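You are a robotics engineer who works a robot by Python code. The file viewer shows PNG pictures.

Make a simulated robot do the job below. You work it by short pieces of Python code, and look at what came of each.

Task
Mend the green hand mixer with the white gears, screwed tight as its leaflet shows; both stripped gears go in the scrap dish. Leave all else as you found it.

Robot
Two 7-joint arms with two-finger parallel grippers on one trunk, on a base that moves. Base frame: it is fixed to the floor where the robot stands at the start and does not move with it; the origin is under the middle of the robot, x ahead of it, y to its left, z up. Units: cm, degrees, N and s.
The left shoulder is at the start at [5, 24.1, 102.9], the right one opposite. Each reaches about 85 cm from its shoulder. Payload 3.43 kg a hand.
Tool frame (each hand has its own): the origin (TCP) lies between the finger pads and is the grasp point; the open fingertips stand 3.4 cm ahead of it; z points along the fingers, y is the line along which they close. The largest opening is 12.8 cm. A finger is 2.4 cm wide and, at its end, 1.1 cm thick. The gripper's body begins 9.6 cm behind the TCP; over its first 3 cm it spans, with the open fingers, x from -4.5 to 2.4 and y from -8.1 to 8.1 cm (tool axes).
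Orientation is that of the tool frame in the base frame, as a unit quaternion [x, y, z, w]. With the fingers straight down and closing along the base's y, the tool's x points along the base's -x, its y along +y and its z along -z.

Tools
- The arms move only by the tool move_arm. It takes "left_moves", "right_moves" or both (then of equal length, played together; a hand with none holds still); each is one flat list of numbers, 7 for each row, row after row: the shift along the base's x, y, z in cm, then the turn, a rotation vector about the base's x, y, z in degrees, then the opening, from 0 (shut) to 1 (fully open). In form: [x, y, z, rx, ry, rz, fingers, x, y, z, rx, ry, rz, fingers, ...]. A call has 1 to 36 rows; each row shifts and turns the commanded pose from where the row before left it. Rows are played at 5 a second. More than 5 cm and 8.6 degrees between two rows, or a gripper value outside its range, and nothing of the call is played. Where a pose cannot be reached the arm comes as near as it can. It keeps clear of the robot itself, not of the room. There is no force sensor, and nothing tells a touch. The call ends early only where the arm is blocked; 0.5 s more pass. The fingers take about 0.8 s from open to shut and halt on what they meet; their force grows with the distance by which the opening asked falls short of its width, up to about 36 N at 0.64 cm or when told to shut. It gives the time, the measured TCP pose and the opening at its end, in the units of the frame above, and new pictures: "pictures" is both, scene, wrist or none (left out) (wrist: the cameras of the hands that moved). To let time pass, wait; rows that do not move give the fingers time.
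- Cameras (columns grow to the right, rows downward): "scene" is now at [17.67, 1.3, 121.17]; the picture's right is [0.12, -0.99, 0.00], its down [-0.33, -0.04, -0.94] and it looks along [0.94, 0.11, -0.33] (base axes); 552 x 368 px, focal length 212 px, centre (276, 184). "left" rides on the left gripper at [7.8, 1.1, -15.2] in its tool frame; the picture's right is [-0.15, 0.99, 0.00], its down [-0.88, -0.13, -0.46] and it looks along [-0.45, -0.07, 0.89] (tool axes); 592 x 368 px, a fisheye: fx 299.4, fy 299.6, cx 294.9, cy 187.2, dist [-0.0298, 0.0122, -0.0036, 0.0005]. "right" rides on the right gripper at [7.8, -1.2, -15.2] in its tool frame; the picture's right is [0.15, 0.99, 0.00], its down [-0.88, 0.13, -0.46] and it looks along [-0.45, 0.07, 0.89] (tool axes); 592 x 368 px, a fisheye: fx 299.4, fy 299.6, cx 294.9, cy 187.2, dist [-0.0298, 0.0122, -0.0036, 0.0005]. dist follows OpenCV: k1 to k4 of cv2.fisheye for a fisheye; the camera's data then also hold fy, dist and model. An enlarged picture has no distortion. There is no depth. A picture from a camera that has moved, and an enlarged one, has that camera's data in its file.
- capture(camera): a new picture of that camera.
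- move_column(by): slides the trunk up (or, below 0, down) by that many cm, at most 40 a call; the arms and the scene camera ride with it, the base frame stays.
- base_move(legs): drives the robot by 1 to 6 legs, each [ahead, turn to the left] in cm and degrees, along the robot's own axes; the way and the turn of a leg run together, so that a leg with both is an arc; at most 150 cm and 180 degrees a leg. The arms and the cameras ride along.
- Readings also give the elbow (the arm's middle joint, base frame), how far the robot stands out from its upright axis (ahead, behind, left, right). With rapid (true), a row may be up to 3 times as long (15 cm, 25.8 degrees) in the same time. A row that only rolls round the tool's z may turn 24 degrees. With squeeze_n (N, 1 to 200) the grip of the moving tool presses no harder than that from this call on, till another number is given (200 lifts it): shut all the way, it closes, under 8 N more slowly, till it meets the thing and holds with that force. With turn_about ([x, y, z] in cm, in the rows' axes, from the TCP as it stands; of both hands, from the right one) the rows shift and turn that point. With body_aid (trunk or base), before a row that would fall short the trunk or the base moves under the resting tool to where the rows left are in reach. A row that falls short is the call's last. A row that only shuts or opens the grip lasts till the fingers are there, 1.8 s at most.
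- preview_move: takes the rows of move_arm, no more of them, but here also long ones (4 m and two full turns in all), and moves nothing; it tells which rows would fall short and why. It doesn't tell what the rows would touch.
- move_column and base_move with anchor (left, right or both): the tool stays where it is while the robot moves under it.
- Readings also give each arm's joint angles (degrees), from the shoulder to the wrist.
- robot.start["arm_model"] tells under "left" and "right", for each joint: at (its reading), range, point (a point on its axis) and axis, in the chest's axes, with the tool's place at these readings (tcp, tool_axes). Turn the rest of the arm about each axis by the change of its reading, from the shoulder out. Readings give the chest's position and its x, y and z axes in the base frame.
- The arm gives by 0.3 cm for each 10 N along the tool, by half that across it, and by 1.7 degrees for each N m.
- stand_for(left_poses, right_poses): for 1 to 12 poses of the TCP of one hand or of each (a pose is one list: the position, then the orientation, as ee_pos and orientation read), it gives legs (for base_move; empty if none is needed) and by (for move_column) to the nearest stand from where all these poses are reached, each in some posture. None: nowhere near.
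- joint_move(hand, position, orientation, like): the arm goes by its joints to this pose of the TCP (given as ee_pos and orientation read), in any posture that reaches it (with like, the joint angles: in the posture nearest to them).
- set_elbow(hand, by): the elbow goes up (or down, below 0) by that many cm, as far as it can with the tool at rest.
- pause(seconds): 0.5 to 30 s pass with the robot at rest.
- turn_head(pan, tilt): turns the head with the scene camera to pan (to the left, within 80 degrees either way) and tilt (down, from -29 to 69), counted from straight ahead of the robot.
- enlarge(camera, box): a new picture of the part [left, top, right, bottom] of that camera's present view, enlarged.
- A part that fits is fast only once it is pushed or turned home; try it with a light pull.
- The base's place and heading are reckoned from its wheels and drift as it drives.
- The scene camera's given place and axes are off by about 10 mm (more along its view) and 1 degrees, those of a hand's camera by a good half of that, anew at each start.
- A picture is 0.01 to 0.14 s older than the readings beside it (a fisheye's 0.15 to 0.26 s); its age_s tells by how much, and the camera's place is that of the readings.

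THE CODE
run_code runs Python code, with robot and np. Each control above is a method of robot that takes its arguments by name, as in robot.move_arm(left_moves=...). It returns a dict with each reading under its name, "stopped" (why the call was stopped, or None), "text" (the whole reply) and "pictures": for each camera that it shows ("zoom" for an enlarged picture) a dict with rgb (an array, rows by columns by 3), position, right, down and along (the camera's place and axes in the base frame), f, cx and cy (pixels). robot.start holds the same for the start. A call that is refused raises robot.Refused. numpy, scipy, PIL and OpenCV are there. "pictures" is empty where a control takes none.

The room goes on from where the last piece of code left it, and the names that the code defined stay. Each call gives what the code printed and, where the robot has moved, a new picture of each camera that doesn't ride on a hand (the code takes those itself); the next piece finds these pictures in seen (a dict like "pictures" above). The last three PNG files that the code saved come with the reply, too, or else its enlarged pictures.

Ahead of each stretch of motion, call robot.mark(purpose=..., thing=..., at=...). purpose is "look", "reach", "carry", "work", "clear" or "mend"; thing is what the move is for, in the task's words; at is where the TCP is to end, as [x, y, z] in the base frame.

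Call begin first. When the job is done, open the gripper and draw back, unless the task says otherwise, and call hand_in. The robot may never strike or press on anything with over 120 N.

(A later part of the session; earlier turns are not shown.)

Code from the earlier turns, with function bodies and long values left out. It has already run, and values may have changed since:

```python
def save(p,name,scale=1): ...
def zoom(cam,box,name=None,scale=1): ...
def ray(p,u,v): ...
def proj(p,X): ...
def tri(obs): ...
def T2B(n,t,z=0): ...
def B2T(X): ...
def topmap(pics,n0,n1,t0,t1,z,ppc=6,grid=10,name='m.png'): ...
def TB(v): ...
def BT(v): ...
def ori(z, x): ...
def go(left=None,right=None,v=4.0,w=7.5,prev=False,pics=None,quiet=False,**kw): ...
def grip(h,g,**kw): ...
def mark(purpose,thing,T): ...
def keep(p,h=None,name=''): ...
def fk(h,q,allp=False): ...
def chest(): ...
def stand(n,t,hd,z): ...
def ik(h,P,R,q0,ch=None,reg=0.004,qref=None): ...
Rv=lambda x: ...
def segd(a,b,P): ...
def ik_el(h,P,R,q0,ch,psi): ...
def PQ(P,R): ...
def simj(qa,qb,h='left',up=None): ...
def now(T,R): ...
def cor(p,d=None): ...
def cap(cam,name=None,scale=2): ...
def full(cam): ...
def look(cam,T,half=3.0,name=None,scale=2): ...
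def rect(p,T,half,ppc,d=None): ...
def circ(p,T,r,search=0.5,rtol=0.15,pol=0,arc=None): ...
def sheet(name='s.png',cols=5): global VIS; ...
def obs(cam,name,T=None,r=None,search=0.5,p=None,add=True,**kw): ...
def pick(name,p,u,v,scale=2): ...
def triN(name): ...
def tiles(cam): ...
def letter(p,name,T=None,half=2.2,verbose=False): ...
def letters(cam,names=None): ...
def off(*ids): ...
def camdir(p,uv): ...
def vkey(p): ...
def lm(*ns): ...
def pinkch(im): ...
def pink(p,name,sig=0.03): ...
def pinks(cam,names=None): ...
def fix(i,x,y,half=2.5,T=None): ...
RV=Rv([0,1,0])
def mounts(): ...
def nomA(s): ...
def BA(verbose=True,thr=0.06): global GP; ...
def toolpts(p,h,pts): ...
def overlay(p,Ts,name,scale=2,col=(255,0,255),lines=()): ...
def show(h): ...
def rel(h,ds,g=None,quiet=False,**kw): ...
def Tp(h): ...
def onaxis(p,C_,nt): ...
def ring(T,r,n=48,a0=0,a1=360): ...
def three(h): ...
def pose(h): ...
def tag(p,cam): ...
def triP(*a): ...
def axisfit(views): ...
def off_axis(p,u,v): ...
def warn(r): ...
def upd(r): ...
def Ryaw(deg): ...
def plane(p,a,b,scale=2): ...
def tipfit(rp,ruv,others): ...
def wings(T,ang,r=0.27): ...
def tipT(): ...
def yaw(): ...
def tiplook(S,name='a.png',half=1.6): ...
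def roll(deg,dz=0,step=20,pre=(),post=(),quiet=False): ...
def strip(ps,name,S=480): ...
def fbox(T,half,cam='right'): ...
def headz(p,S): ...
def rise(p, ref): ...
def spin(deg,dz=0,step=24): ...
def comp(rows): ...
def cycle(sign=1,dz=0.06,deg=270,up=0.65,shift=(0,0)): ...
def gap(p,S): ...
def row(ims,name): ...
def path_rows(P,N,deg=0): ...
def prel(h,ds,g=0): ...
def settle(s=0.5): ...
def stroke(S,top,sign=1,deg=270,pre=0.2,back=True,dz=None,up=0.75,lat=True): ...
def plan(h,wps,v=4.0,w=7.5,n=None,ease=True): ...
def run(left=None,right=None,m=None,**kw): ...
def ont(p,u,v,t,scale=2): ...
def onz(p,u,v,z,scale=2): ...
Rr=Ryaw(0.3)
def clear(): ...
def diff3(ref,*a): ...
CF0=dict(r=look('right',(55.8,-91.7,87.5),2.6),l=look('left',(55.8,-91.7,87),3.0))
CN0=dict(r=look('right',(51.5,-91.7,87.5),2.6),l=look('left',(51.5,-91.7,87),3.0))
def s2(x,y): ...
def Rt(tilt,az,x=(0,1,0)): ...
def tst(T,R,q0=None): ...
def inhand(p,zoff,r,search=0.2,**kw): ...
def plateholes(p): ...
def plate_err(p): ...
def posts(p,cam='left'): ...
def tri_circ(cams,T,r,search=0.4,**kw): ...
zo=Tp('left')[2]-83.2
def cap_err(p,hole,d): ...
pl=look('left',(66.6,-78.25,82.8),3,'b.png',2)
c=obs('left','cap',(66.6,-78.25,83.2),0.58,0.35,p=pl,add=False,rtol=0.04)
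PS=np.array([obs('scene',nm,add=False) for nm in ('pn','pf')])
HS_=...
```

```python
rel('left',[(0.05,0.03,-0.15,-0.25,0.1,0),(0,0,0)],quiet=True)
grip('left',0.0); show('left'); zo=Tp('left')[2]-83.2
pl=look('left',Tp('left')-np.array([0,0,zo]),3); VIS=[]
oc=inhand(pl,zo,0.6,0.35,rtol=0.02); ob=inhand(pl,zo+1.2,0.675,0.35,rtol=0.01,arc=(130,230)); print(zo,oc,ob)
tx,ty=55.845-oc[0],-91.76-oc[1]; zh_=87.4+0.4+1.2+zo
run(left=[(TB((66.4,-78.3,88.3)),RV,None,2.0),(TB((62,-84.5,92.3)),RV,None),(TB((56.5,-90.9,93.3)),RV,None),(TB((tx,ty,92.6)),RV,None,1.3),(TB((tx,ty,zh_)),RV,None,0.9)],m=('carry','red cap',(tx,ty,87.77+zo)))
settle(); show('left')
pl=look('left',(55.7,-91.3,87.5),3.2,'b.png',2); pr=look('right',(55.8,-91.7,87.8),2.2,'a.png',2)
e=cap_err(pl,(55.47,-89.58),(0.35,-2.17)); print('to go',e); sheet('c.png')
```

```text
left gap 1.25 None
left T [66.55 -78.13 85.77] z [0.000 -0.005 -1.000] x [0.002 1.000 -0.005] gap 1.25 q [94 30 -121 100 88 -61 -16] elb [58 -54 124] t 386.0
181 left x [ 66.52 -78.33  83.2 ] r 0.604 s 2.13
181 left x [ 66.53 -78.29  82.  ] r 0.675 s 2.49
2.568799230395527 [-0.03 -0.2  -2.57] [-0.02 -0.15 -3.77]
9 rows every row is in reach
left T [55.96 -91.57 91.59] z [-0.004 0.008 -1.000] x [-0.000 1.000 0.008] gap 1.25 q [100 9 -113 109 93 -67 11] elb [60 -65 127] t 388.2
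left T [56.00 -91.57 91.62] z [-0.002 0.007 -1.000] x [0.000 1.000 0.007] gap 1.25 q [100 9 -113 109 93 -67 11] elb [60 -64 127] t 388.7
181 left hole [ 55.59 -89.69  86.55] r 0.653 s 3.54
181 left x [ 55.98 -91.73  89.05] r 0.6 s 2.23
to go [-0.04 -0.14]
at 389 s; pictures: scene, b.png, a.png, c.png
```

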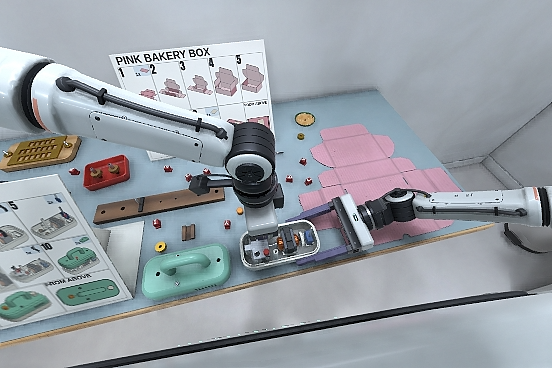

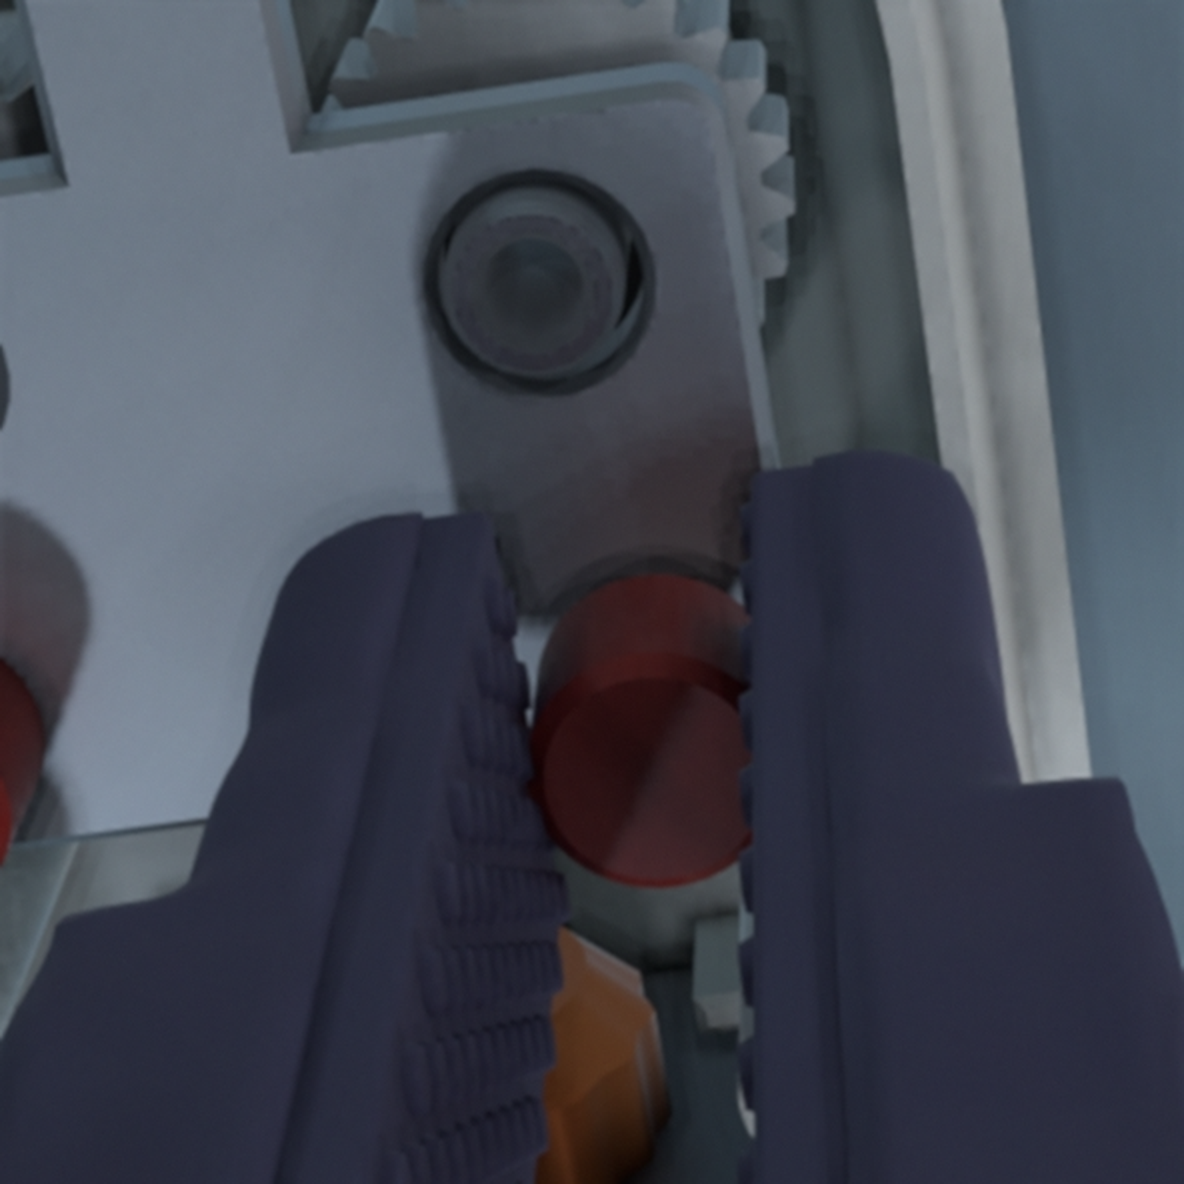

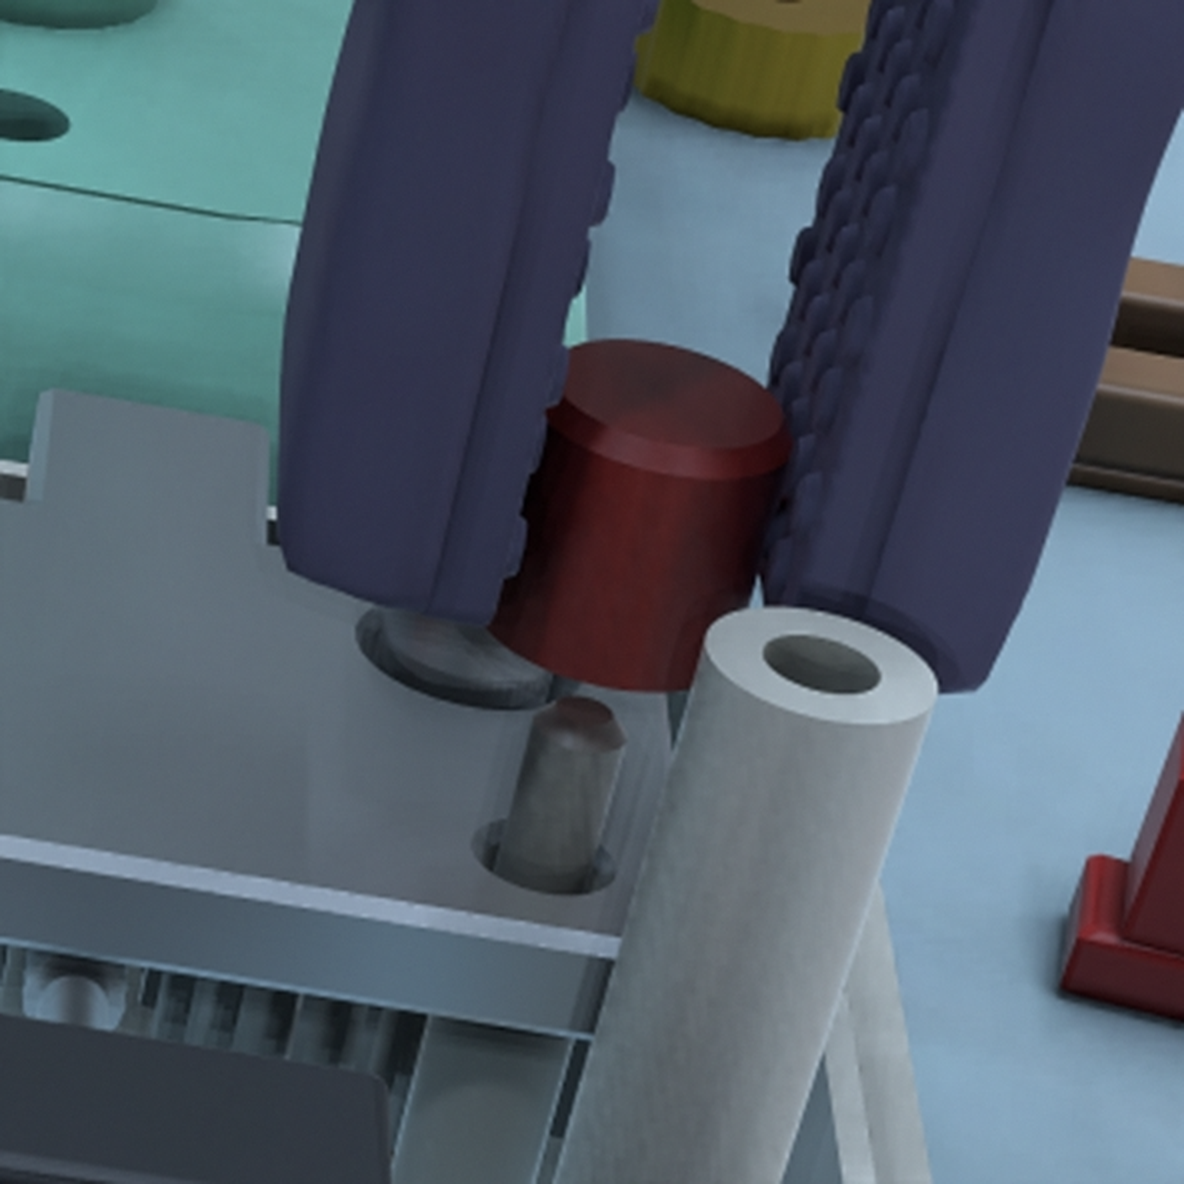

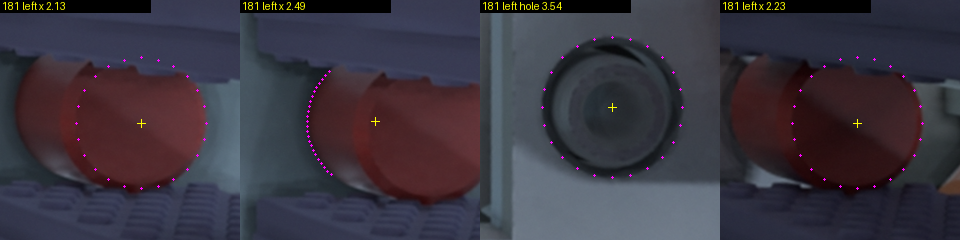

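```python
mark('work','red cap',(55.9,-91.7,90.33))
rel('left',[(-0.04,-0.13,-0.2,-0.5,0,0),(0,0,0)],quiet=True); settle(); show('left')
pl=look('left',(55.7,-91.3,87.5),3.2); e=cap_err(pl,(55.47,-89.58),(0.35,-2.17)); e[1]-=0.02; print('to go',e)
if np.linalg.norm(e)<0.12:
    rel('left',[(e[0],e[1],-0.05),(0,0,-0.15),(0,0,-0.2),(0,0,-0.25)],quiet=True); settle(); show('left')
    pl=look('left',(55.7,-91.3,87.5),3.2); print('to go',cap_err(pl,(55.47,-89.58),(0.35,-2.17)), inhand(pl,zo,0.6,0.35,rtol=0.02))
pr=look('right',(55.8,-91.7,87.8),2.2,'a.png',2)
```

```text
left T [55.90 -91.70 91.33] z [-0.004 -0.002 -1.000] x [0.001 1.000 -0.002] gap 1.25 q [100 9 -113 109 92 -66 11] elb [59 -64 127] t 389.8
181 left hole [ 55.49 -89.71  86.55] r 0.652 s 3.7
181 left x [ 55.86 -91.89  88.76] r 0.603 s 2.25
to go [-0.02 -0.01]
left T [55.98 -91.71 90.73] z [-0.003 -0.002 -1.000] x [0.000 1.000 -0.002] gap 1.25 q [99 9 -114 109 92 -66 12] elb [60 -64 126] t 391.9
181 left hole [ 55.59 -89.71  86.55] r 0.651 s 3.63
181 left x [ 55.95 -91.9   88.16] r 0.604 s 2.36
181 left x [ 55.94 -91.9   88.16] r 0.603 s 2.38
to go [-0.01  0.01] [-0.03 -0.19 -2.57]
at 392 s; pictures: scene, a.png
```

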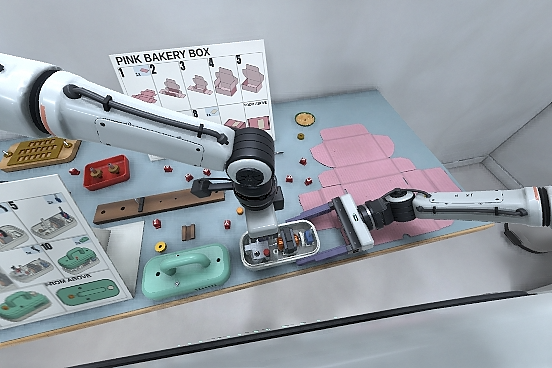

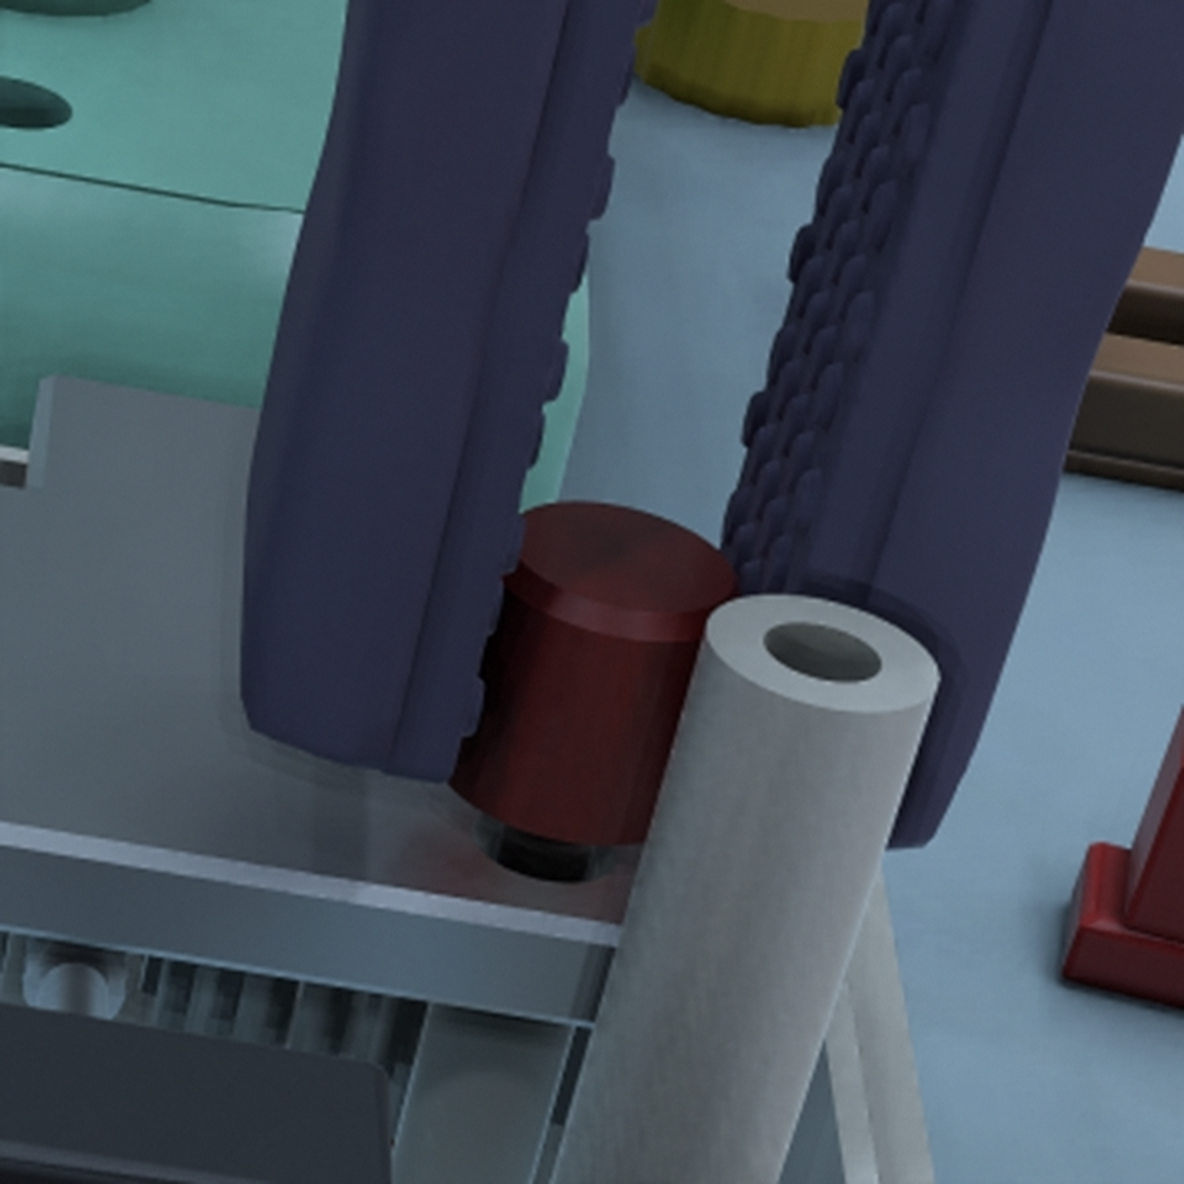

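```python
rel('left',[(0,0,-0.25),(0,0,-0.25),(0,0,-0.2),(0,0,-0.17)],quiet=True); settle(); show('left')
pr=look('right',(55.8,-91.7,87.5),2.6,'a.png',2)
mark('clear','red cap',(55.9,-91.7,93))
rel('left',[(0,0,0.2),(0,0,0.25),(0,0,0.0),(0,0,0.2),(0,0,0.25)],quiet=True,squeeze_n=1.5); settle(); show('left')
pr=look('right',(55.8,-91.7,87.5),2.6,'b.png',2); save(CF0['r'],'c.png',2)
```

```text
left T [55.89 -91.68 90.27] z [-0.003 -0.001 -1.000] x [0.001 1.000 -0.001] gap 1.25 q [98 9 -114 109 91 -66 12] elb [60 -64 126] t 393.4
left T [55.94 -91.63 90.61] z [-0.004 -0.008 -1.000] x [0.001 1.000 -0.008] gap 1.32 q [98 10 -114 109 91 -66 12] elb [60 -64 126] t 395.4
at 395 s; pictures: scene, a.png, b.png, c.png
```

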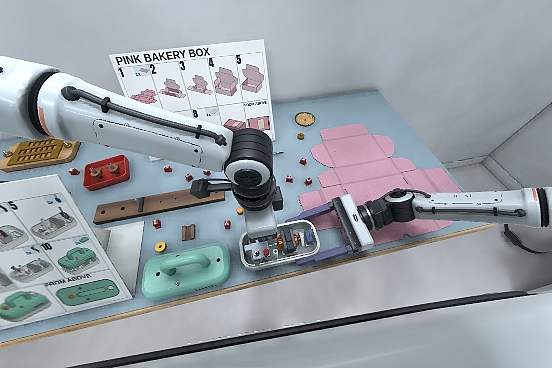

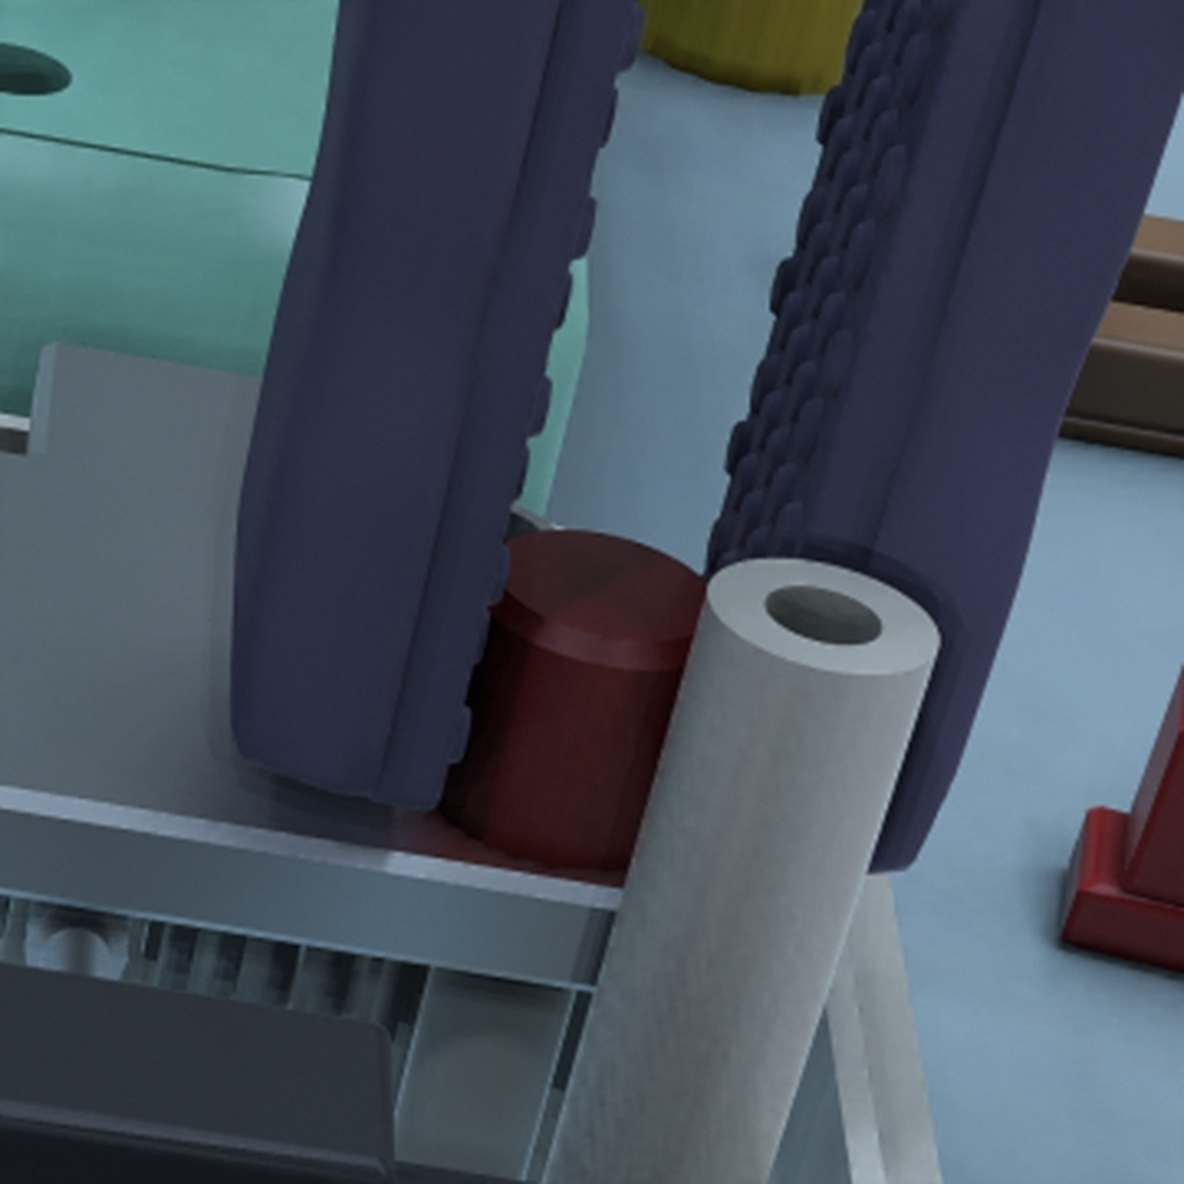

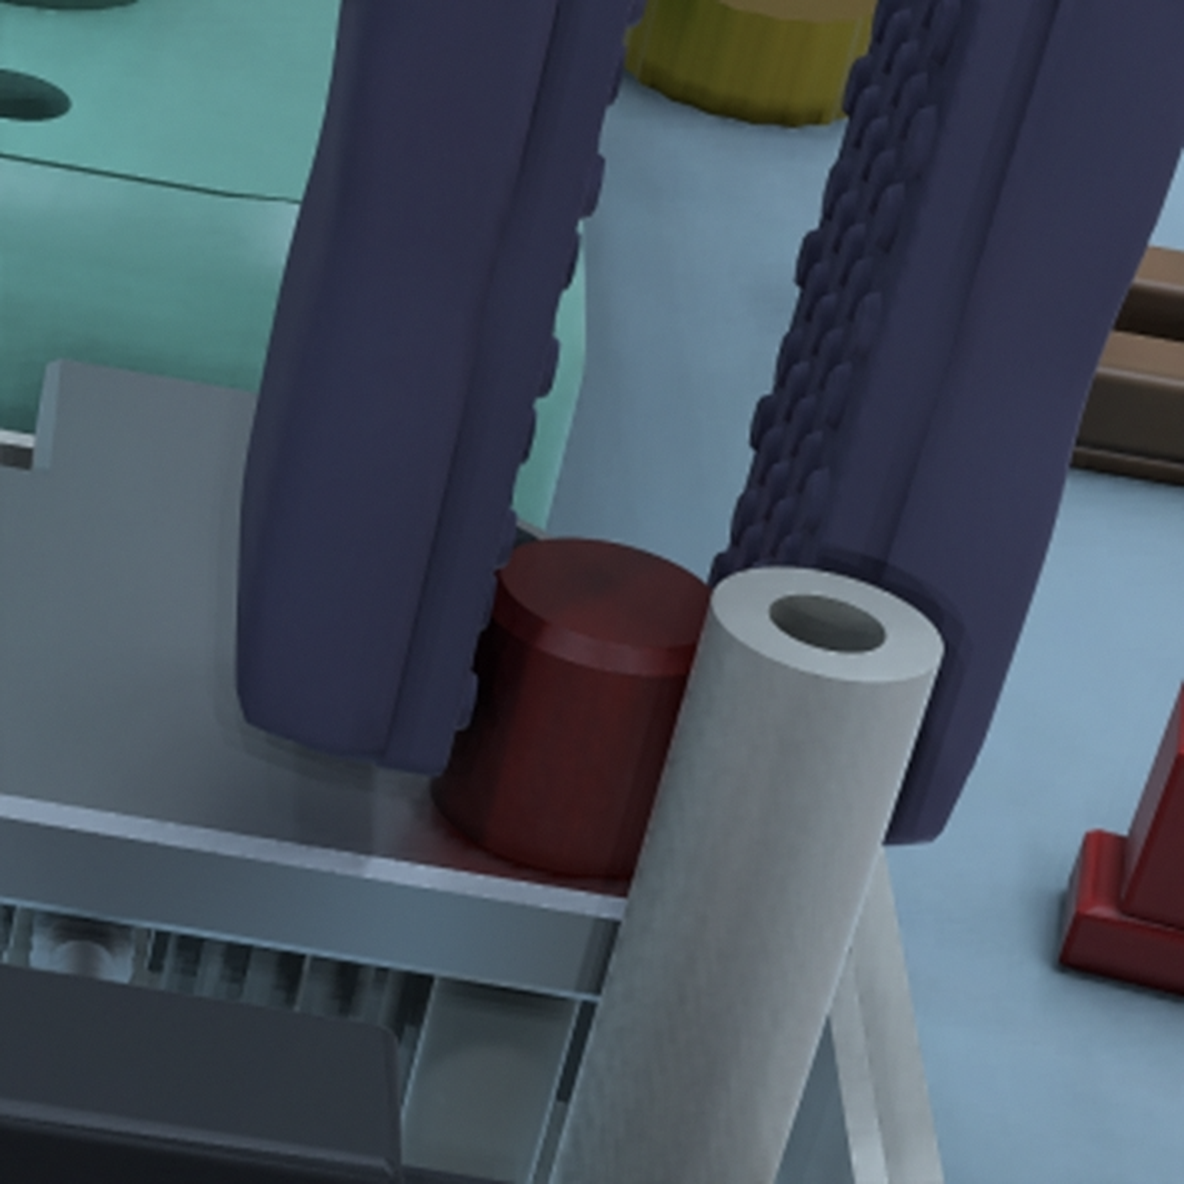

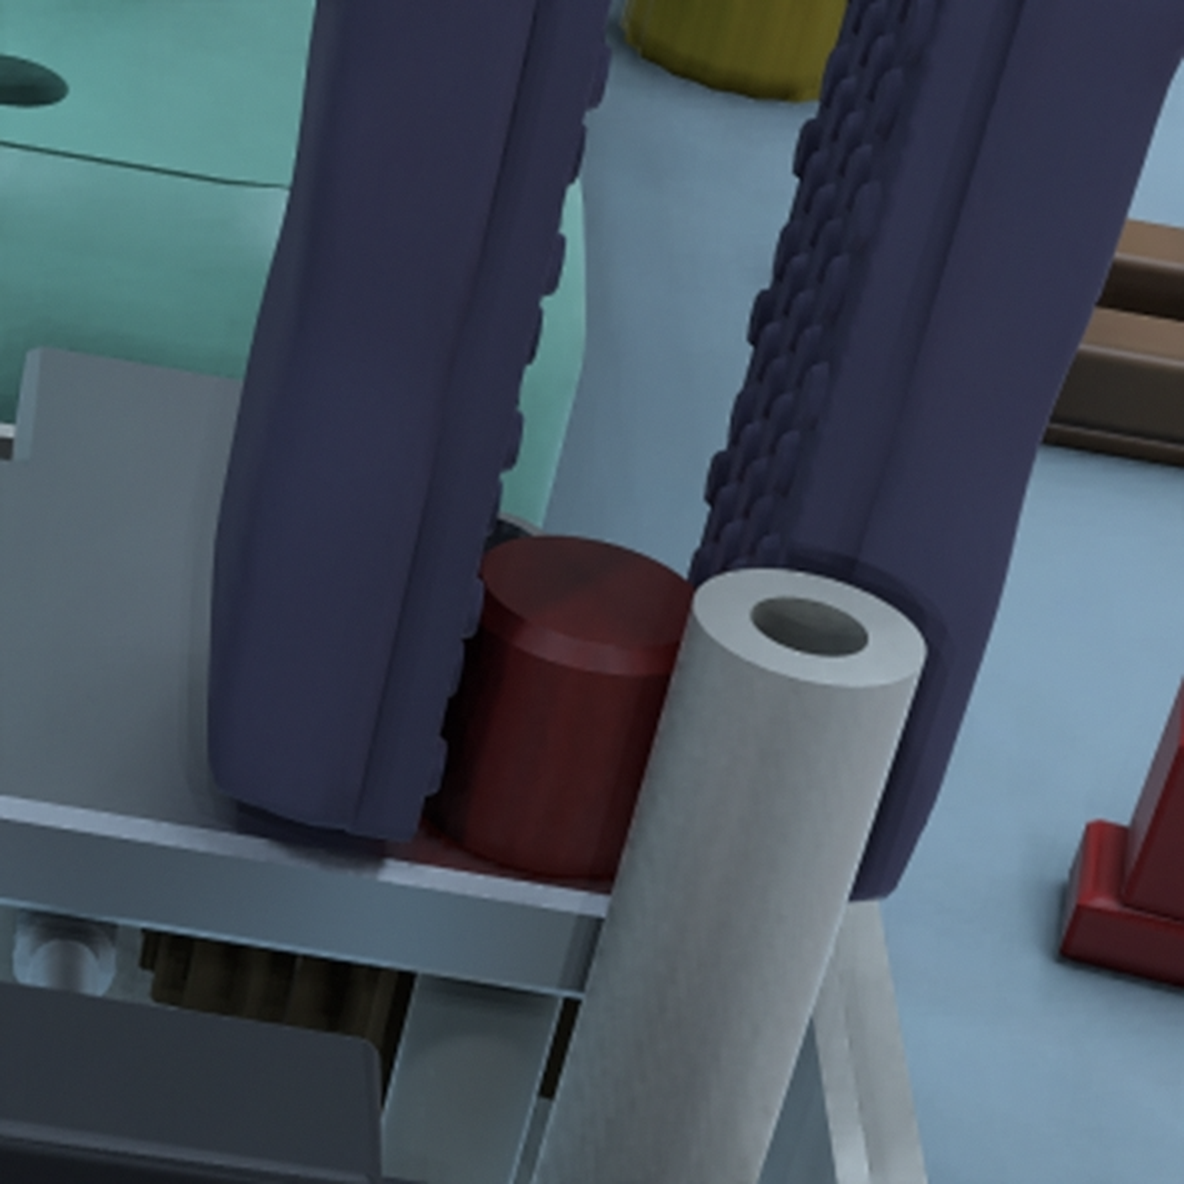

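```python
grip('left',0.2,squeeze_n=200)
run(left=[(TB((55.95,-91.6,92.5)),RV,0.2,2.0),(TB((63,-82,93)),RV,0.17),(TB((72.3,-66,91.8)),Rr,0.17),(TB((72.82,-60.7,90.6)),Rr,0.17,2.5),(TB((72.82,-60.6,88.1)),Rr,0.17,1.4)],m=('reach','ejector',(72.82,-60.6,88.05)))
settle(); show('left'); print(clear())
pl=look('left',(72.8,-60.55,85.3),3.2,'b.png',2); pr=look('right',(72.8,-60.55,85),3.2,'a.png',2); ps=look('scene',(53.6,-90.5,86.5),4.5,'c.png',2)
VIS=[]; c=obs('left','rod',(72.8,-60.55,86.95),0.15,0.3,p=pl,add=False,rtol=0.1); print(c-Tp('left'))
PS=np.array([obs('scene',nm,add=False) for nm in ('pn','pf')])
SP=np.array([obs('scene','sp',T,0.335,0.2,add=False,rtol=0.03) for T in [(51.8,-89.53,86.95),(55.5,-89.53,86.95)]])
obs('scene','cn',(51.45,-91.75,87.77),0.6,0.25,add=False,rtol=0.03); obs('scene','cf',(55.85,-91.75,87.77),0.6,0.25,add=False,rtol=0.03)
```

```text
left gap 2.56 None
15 rows every row is in reach
left T [72.76 -60.60 88.08] z [0.006 0.003 -1.000] x [-0.006 1.000 0.003] gap 2.1 q [97 51 -121 91 94 -64 -47] elb [51 -44 124] t 399.6
left T [72.77 -60.57 88.10] z [0.006 0.004 -1.000] x [-0.007 1.000 0.004] gap 2.1 q [97 51 -121 91 94 -64 -47] elb [51 -44 124] t 400.3
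6.4
181 left rod [ 72.77 -60.66  86.95] r 0.154 s 4.55
[ 0.01 -0.09 -1.15]
181 scene pn [ 50.81 -93.84  88.69] r 0.552 s 6.73
181 scene pf [ 56.62 -93.84  88.69] r 0.553 s 5.83
181 scene sp [ 51.83 -89.61  86.95] r 0.335 s 6.85
181 scene sp [ 55.54 -89.61  86.95] r 0.334 s 6.79
181 scene cn [ 51.56 -91.82  87.77] r 0.618 s 4.61
181 scene cf [ 55.93 -91.84  87.77] r 0.582 s 3.54
at 401 s; pictures: scene, b.png, a.png, c.png
```

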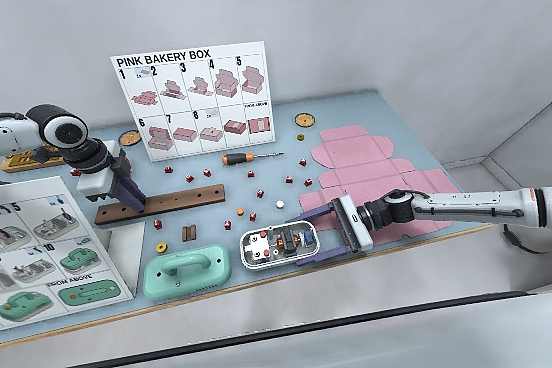

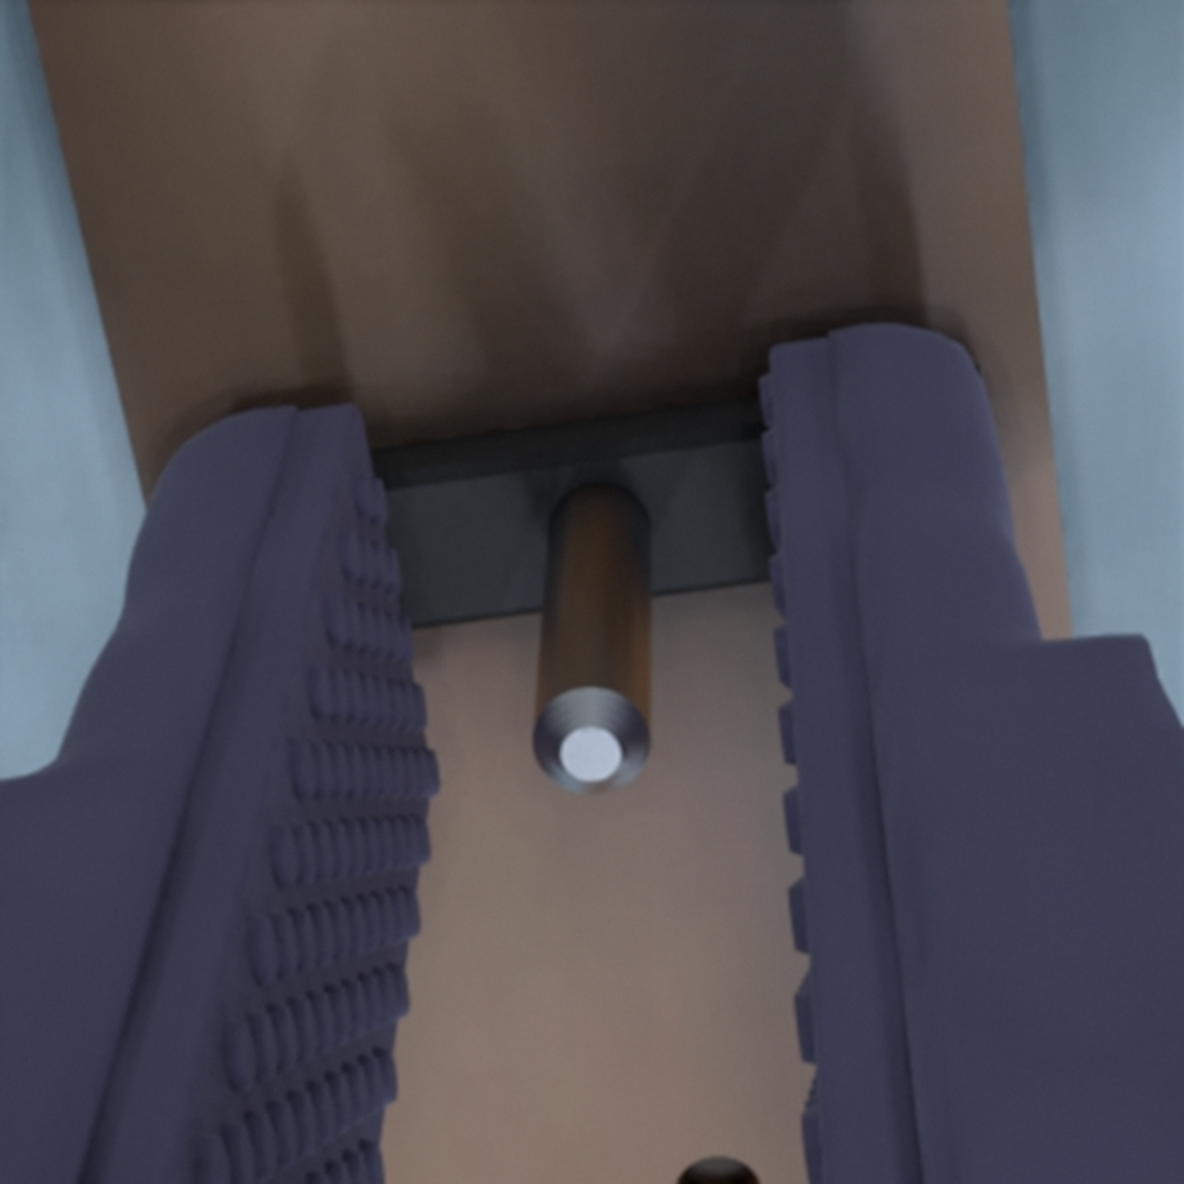

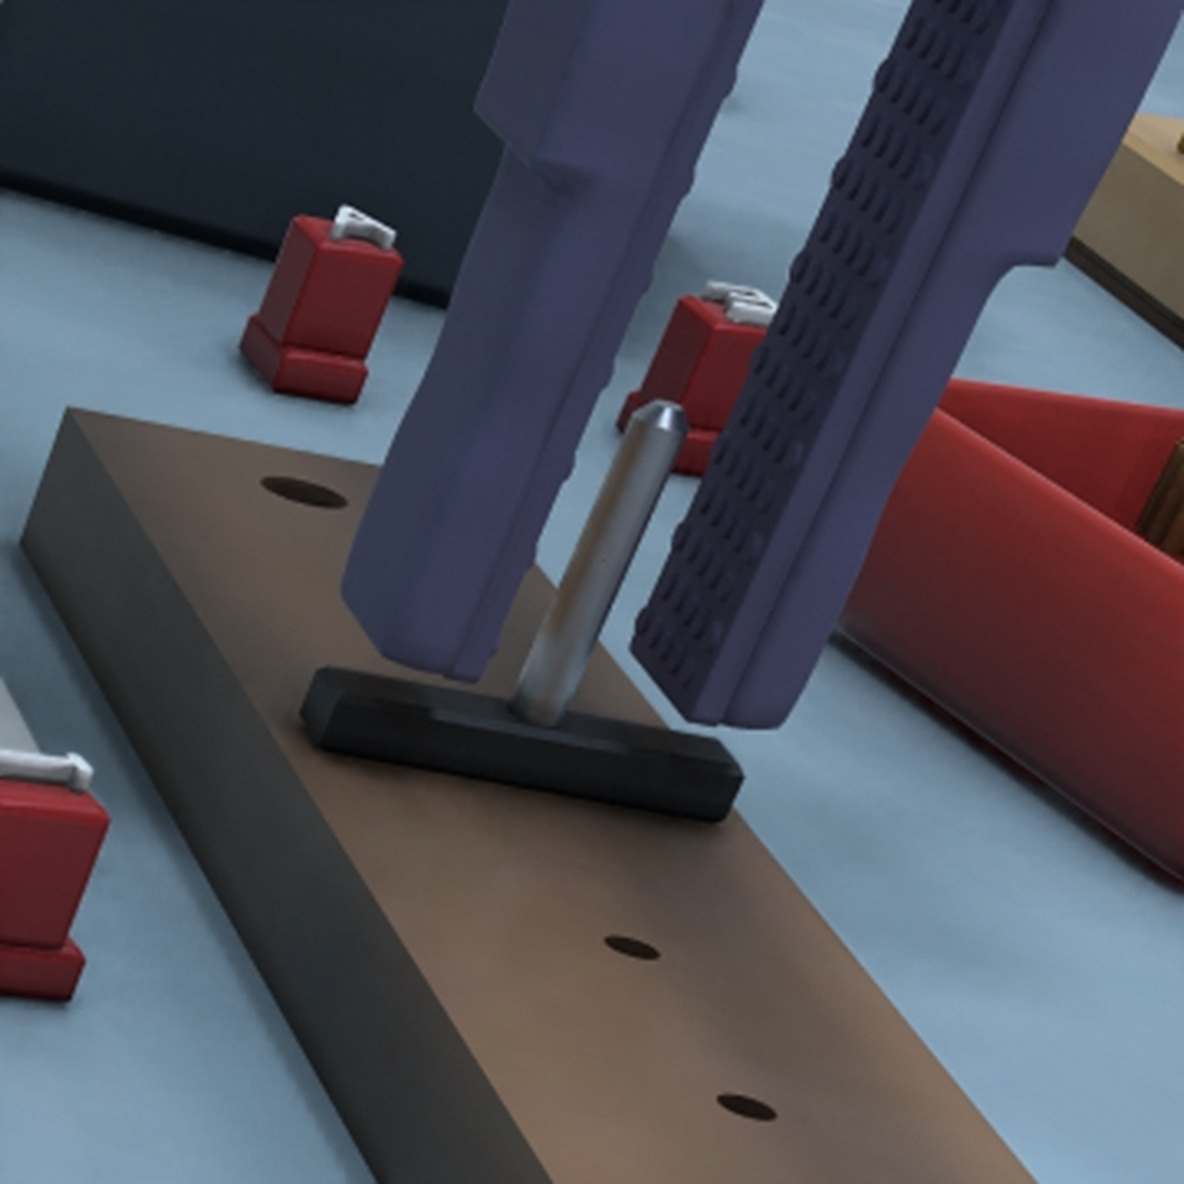

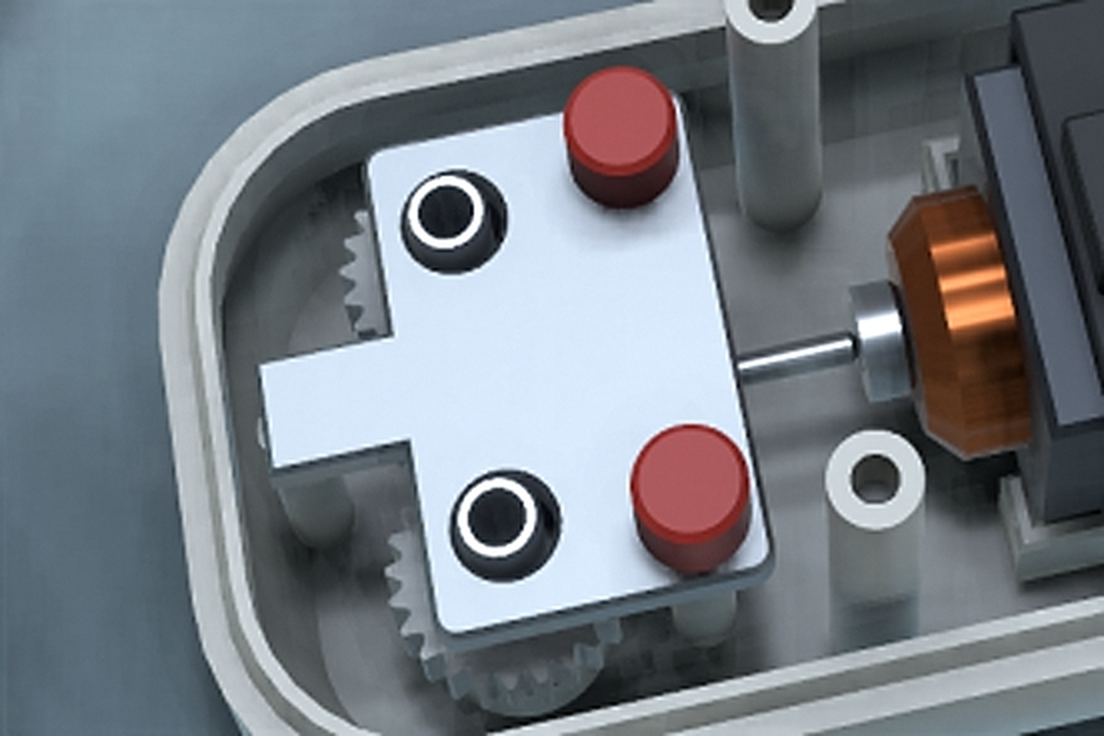

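```python
grip('left',0.0); show('left'); zb=Tp('left')[2]-83.49
mark('carry','ejector',(53.65,-89.55,91.55))
rel('left',[(0,0,0.25),(0,0,0.5),(0,0,0.7),(0,0,0.8)],quiet=True)
run(left=[(TB((72.8,-63,91.6)),Rr,None,2.5),(TB((70,-70,94)),RV,None),(TB((55,-88.3,95.3)),RV,None),(TB((53.62,-89.5,94.5)),RV,None,1.5),(TB((53.62,-89.5,86.95+0.45+1.4+zb)),RV,None,0.9)],m=('carry','ejector',(53.62,-89.5,86.95+zb)))
settle(); show('left'); print(zb)
pl=look('left',(53.64,-89.5,87.3),3.4,'b.png',2); pr=look('right',(53.64,-89.5,87.8),3.2,'a.png',2); ps=look('scene',(52.5,-89.5,87.5),2.6,'c.png',2)
```

```text
left gap 0.46 None
left T [72.77 -60.59 88.12] z [0.007 0.004 -1.000] x [-0.007 1.000 0.004] gap 0.46 q [97 51 -121 91 94 -64 -47] elb [51 -44 124] t 401.4
13 rows every row is in reach
left T [53.49 -89.32 93.33] z [-0.003 -0.001 -1.000] x [0.001 1.000 -0.001] gap 0.46 q [102 13 -112 118 92 -68 16] elb [59 -62 128] t 406.4
left T [53.50 -89.31 93.35] z [-0.002 -0.001 -1.000] x [0.001 1.000 -0.001] gap 0.46 q [102 13 -112 118 92 -68 16] elb [59 -62 128] t 406.9
4.634272944928739
at 407 s; pictures: scene, b.png, a.png, c.png
```

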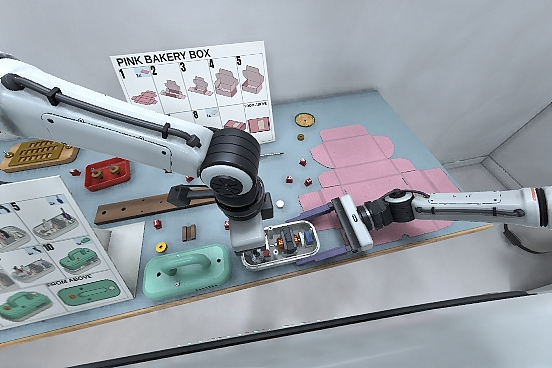

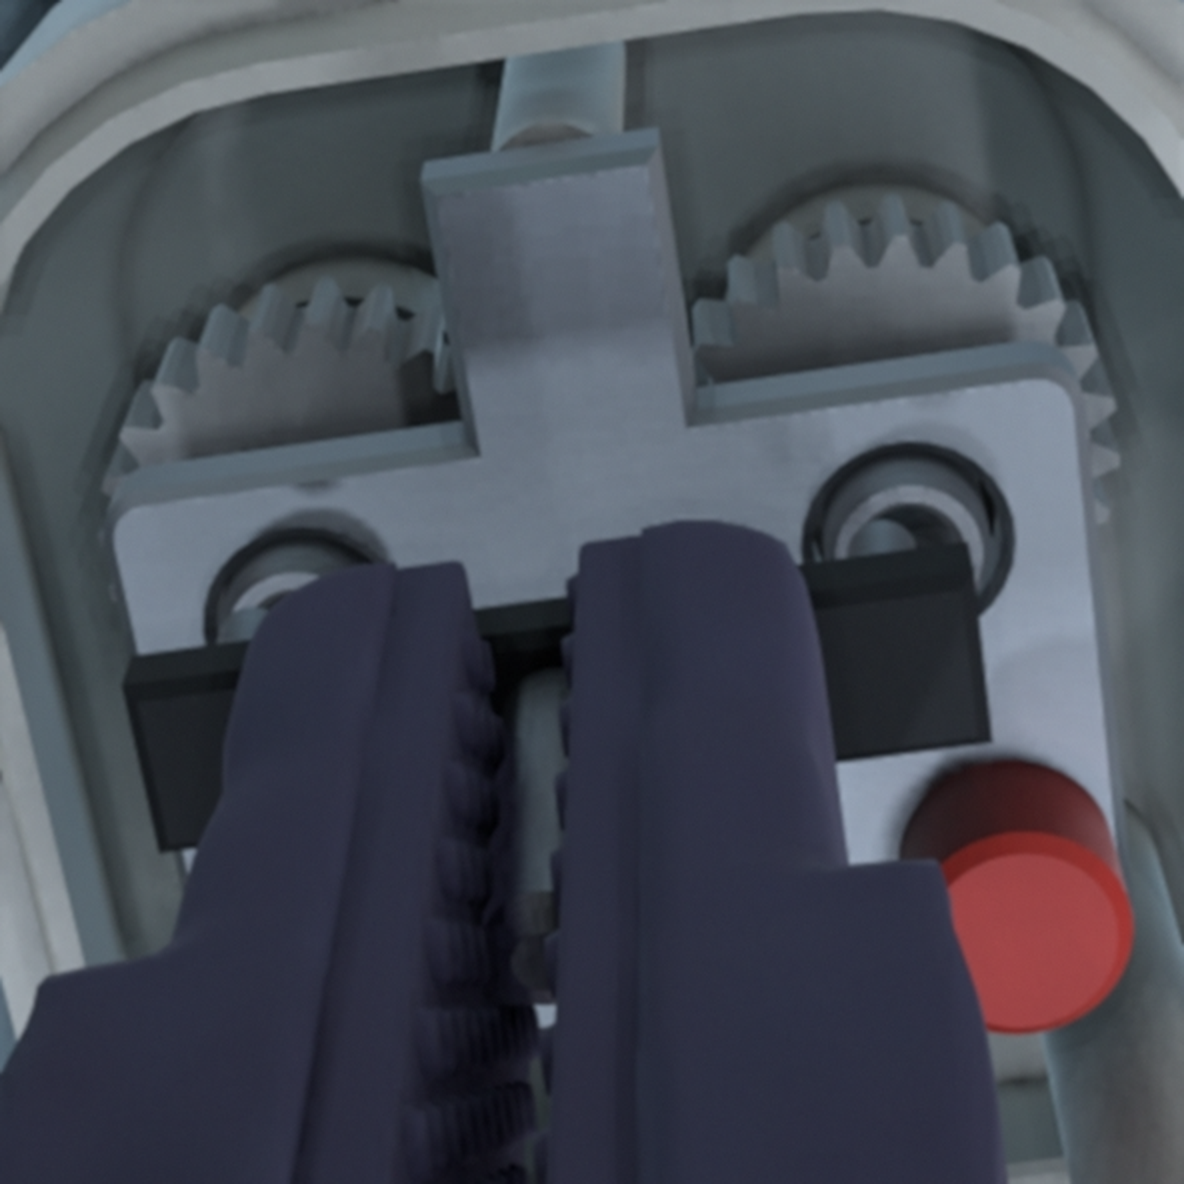

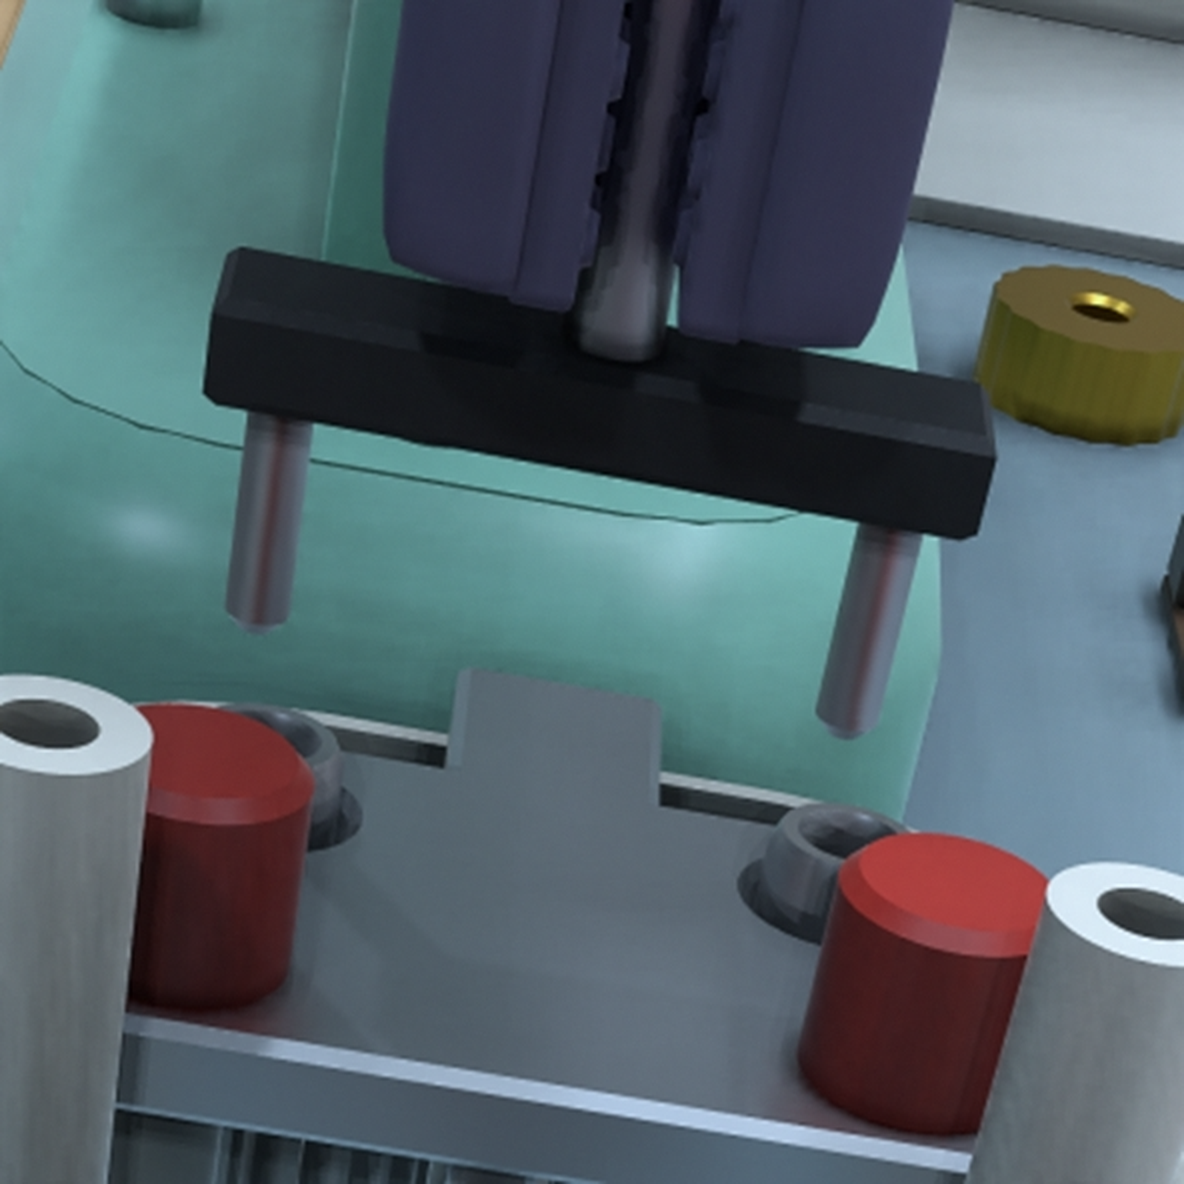

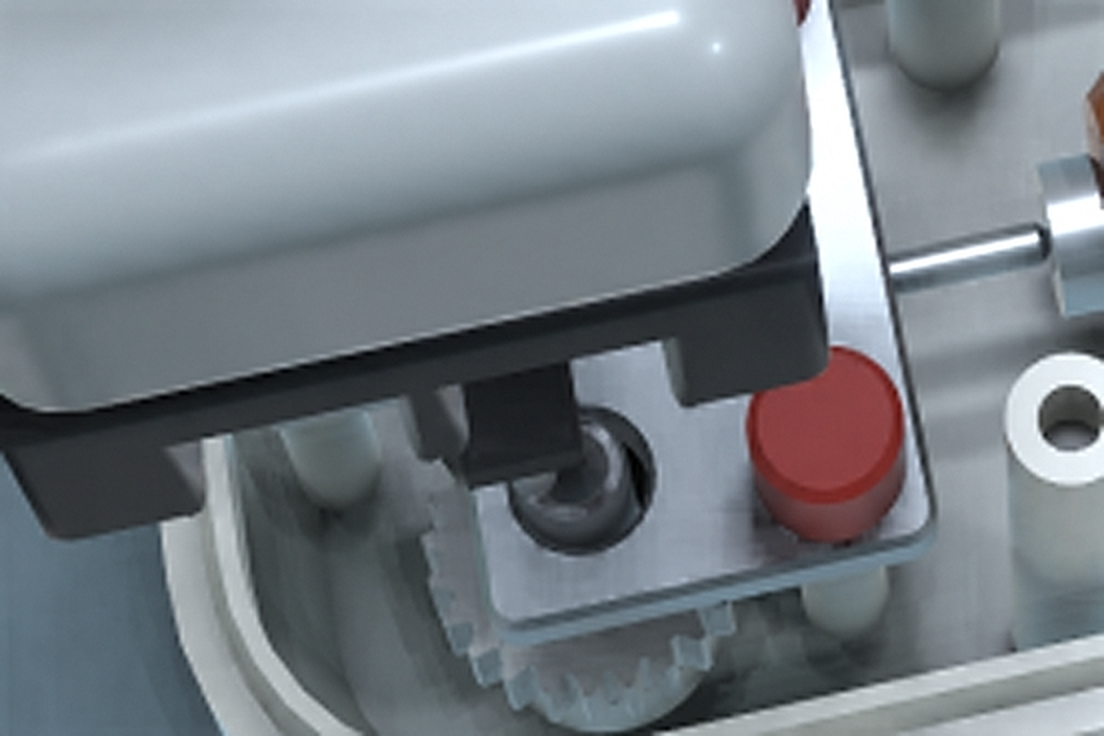

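```python
d1,r1=diff3((55.5,-89.55,86.95),(pr,(848,722),(848,833)),(pl,(884,553),(908,562))); d2,r2=diff3((51.8,-89.55,86.95),(pr,(258,615),(266,738)),(pl,(250,642),(291,648)))
print(d1,r1,d2,r2); d=(d1+d2)/2
mark('work','ejector',(53.65,-89.5,86.95+zb))
rel('left',[(-d[0],-d[1],-0.25),(0,0,0)],quiet=True); settle(); show('left')
pl=look('left',(53.64,-89.5,87.3),3.4,'b.png',2); pr=look('right',(53.64,-89.5,87.8),3.2,'a.png',2)
```

```text
[-0.13  0.28  0.57] [-0.01 -0.    0.01 -0.  ] [-0.14  0.3   0.62] [ 0.01  0.   -0.01  0.  ]
left T [53.61 -89.51 93.22] z [-0.002 -0.001 -1.000] x [0.000 1.000 -0.001] gap 0.46 q [101 13 -112 117 92 -68 16] elb [59 -62 128] t 408.1
at 408 s; pictures: scene, b.png, a.png
```

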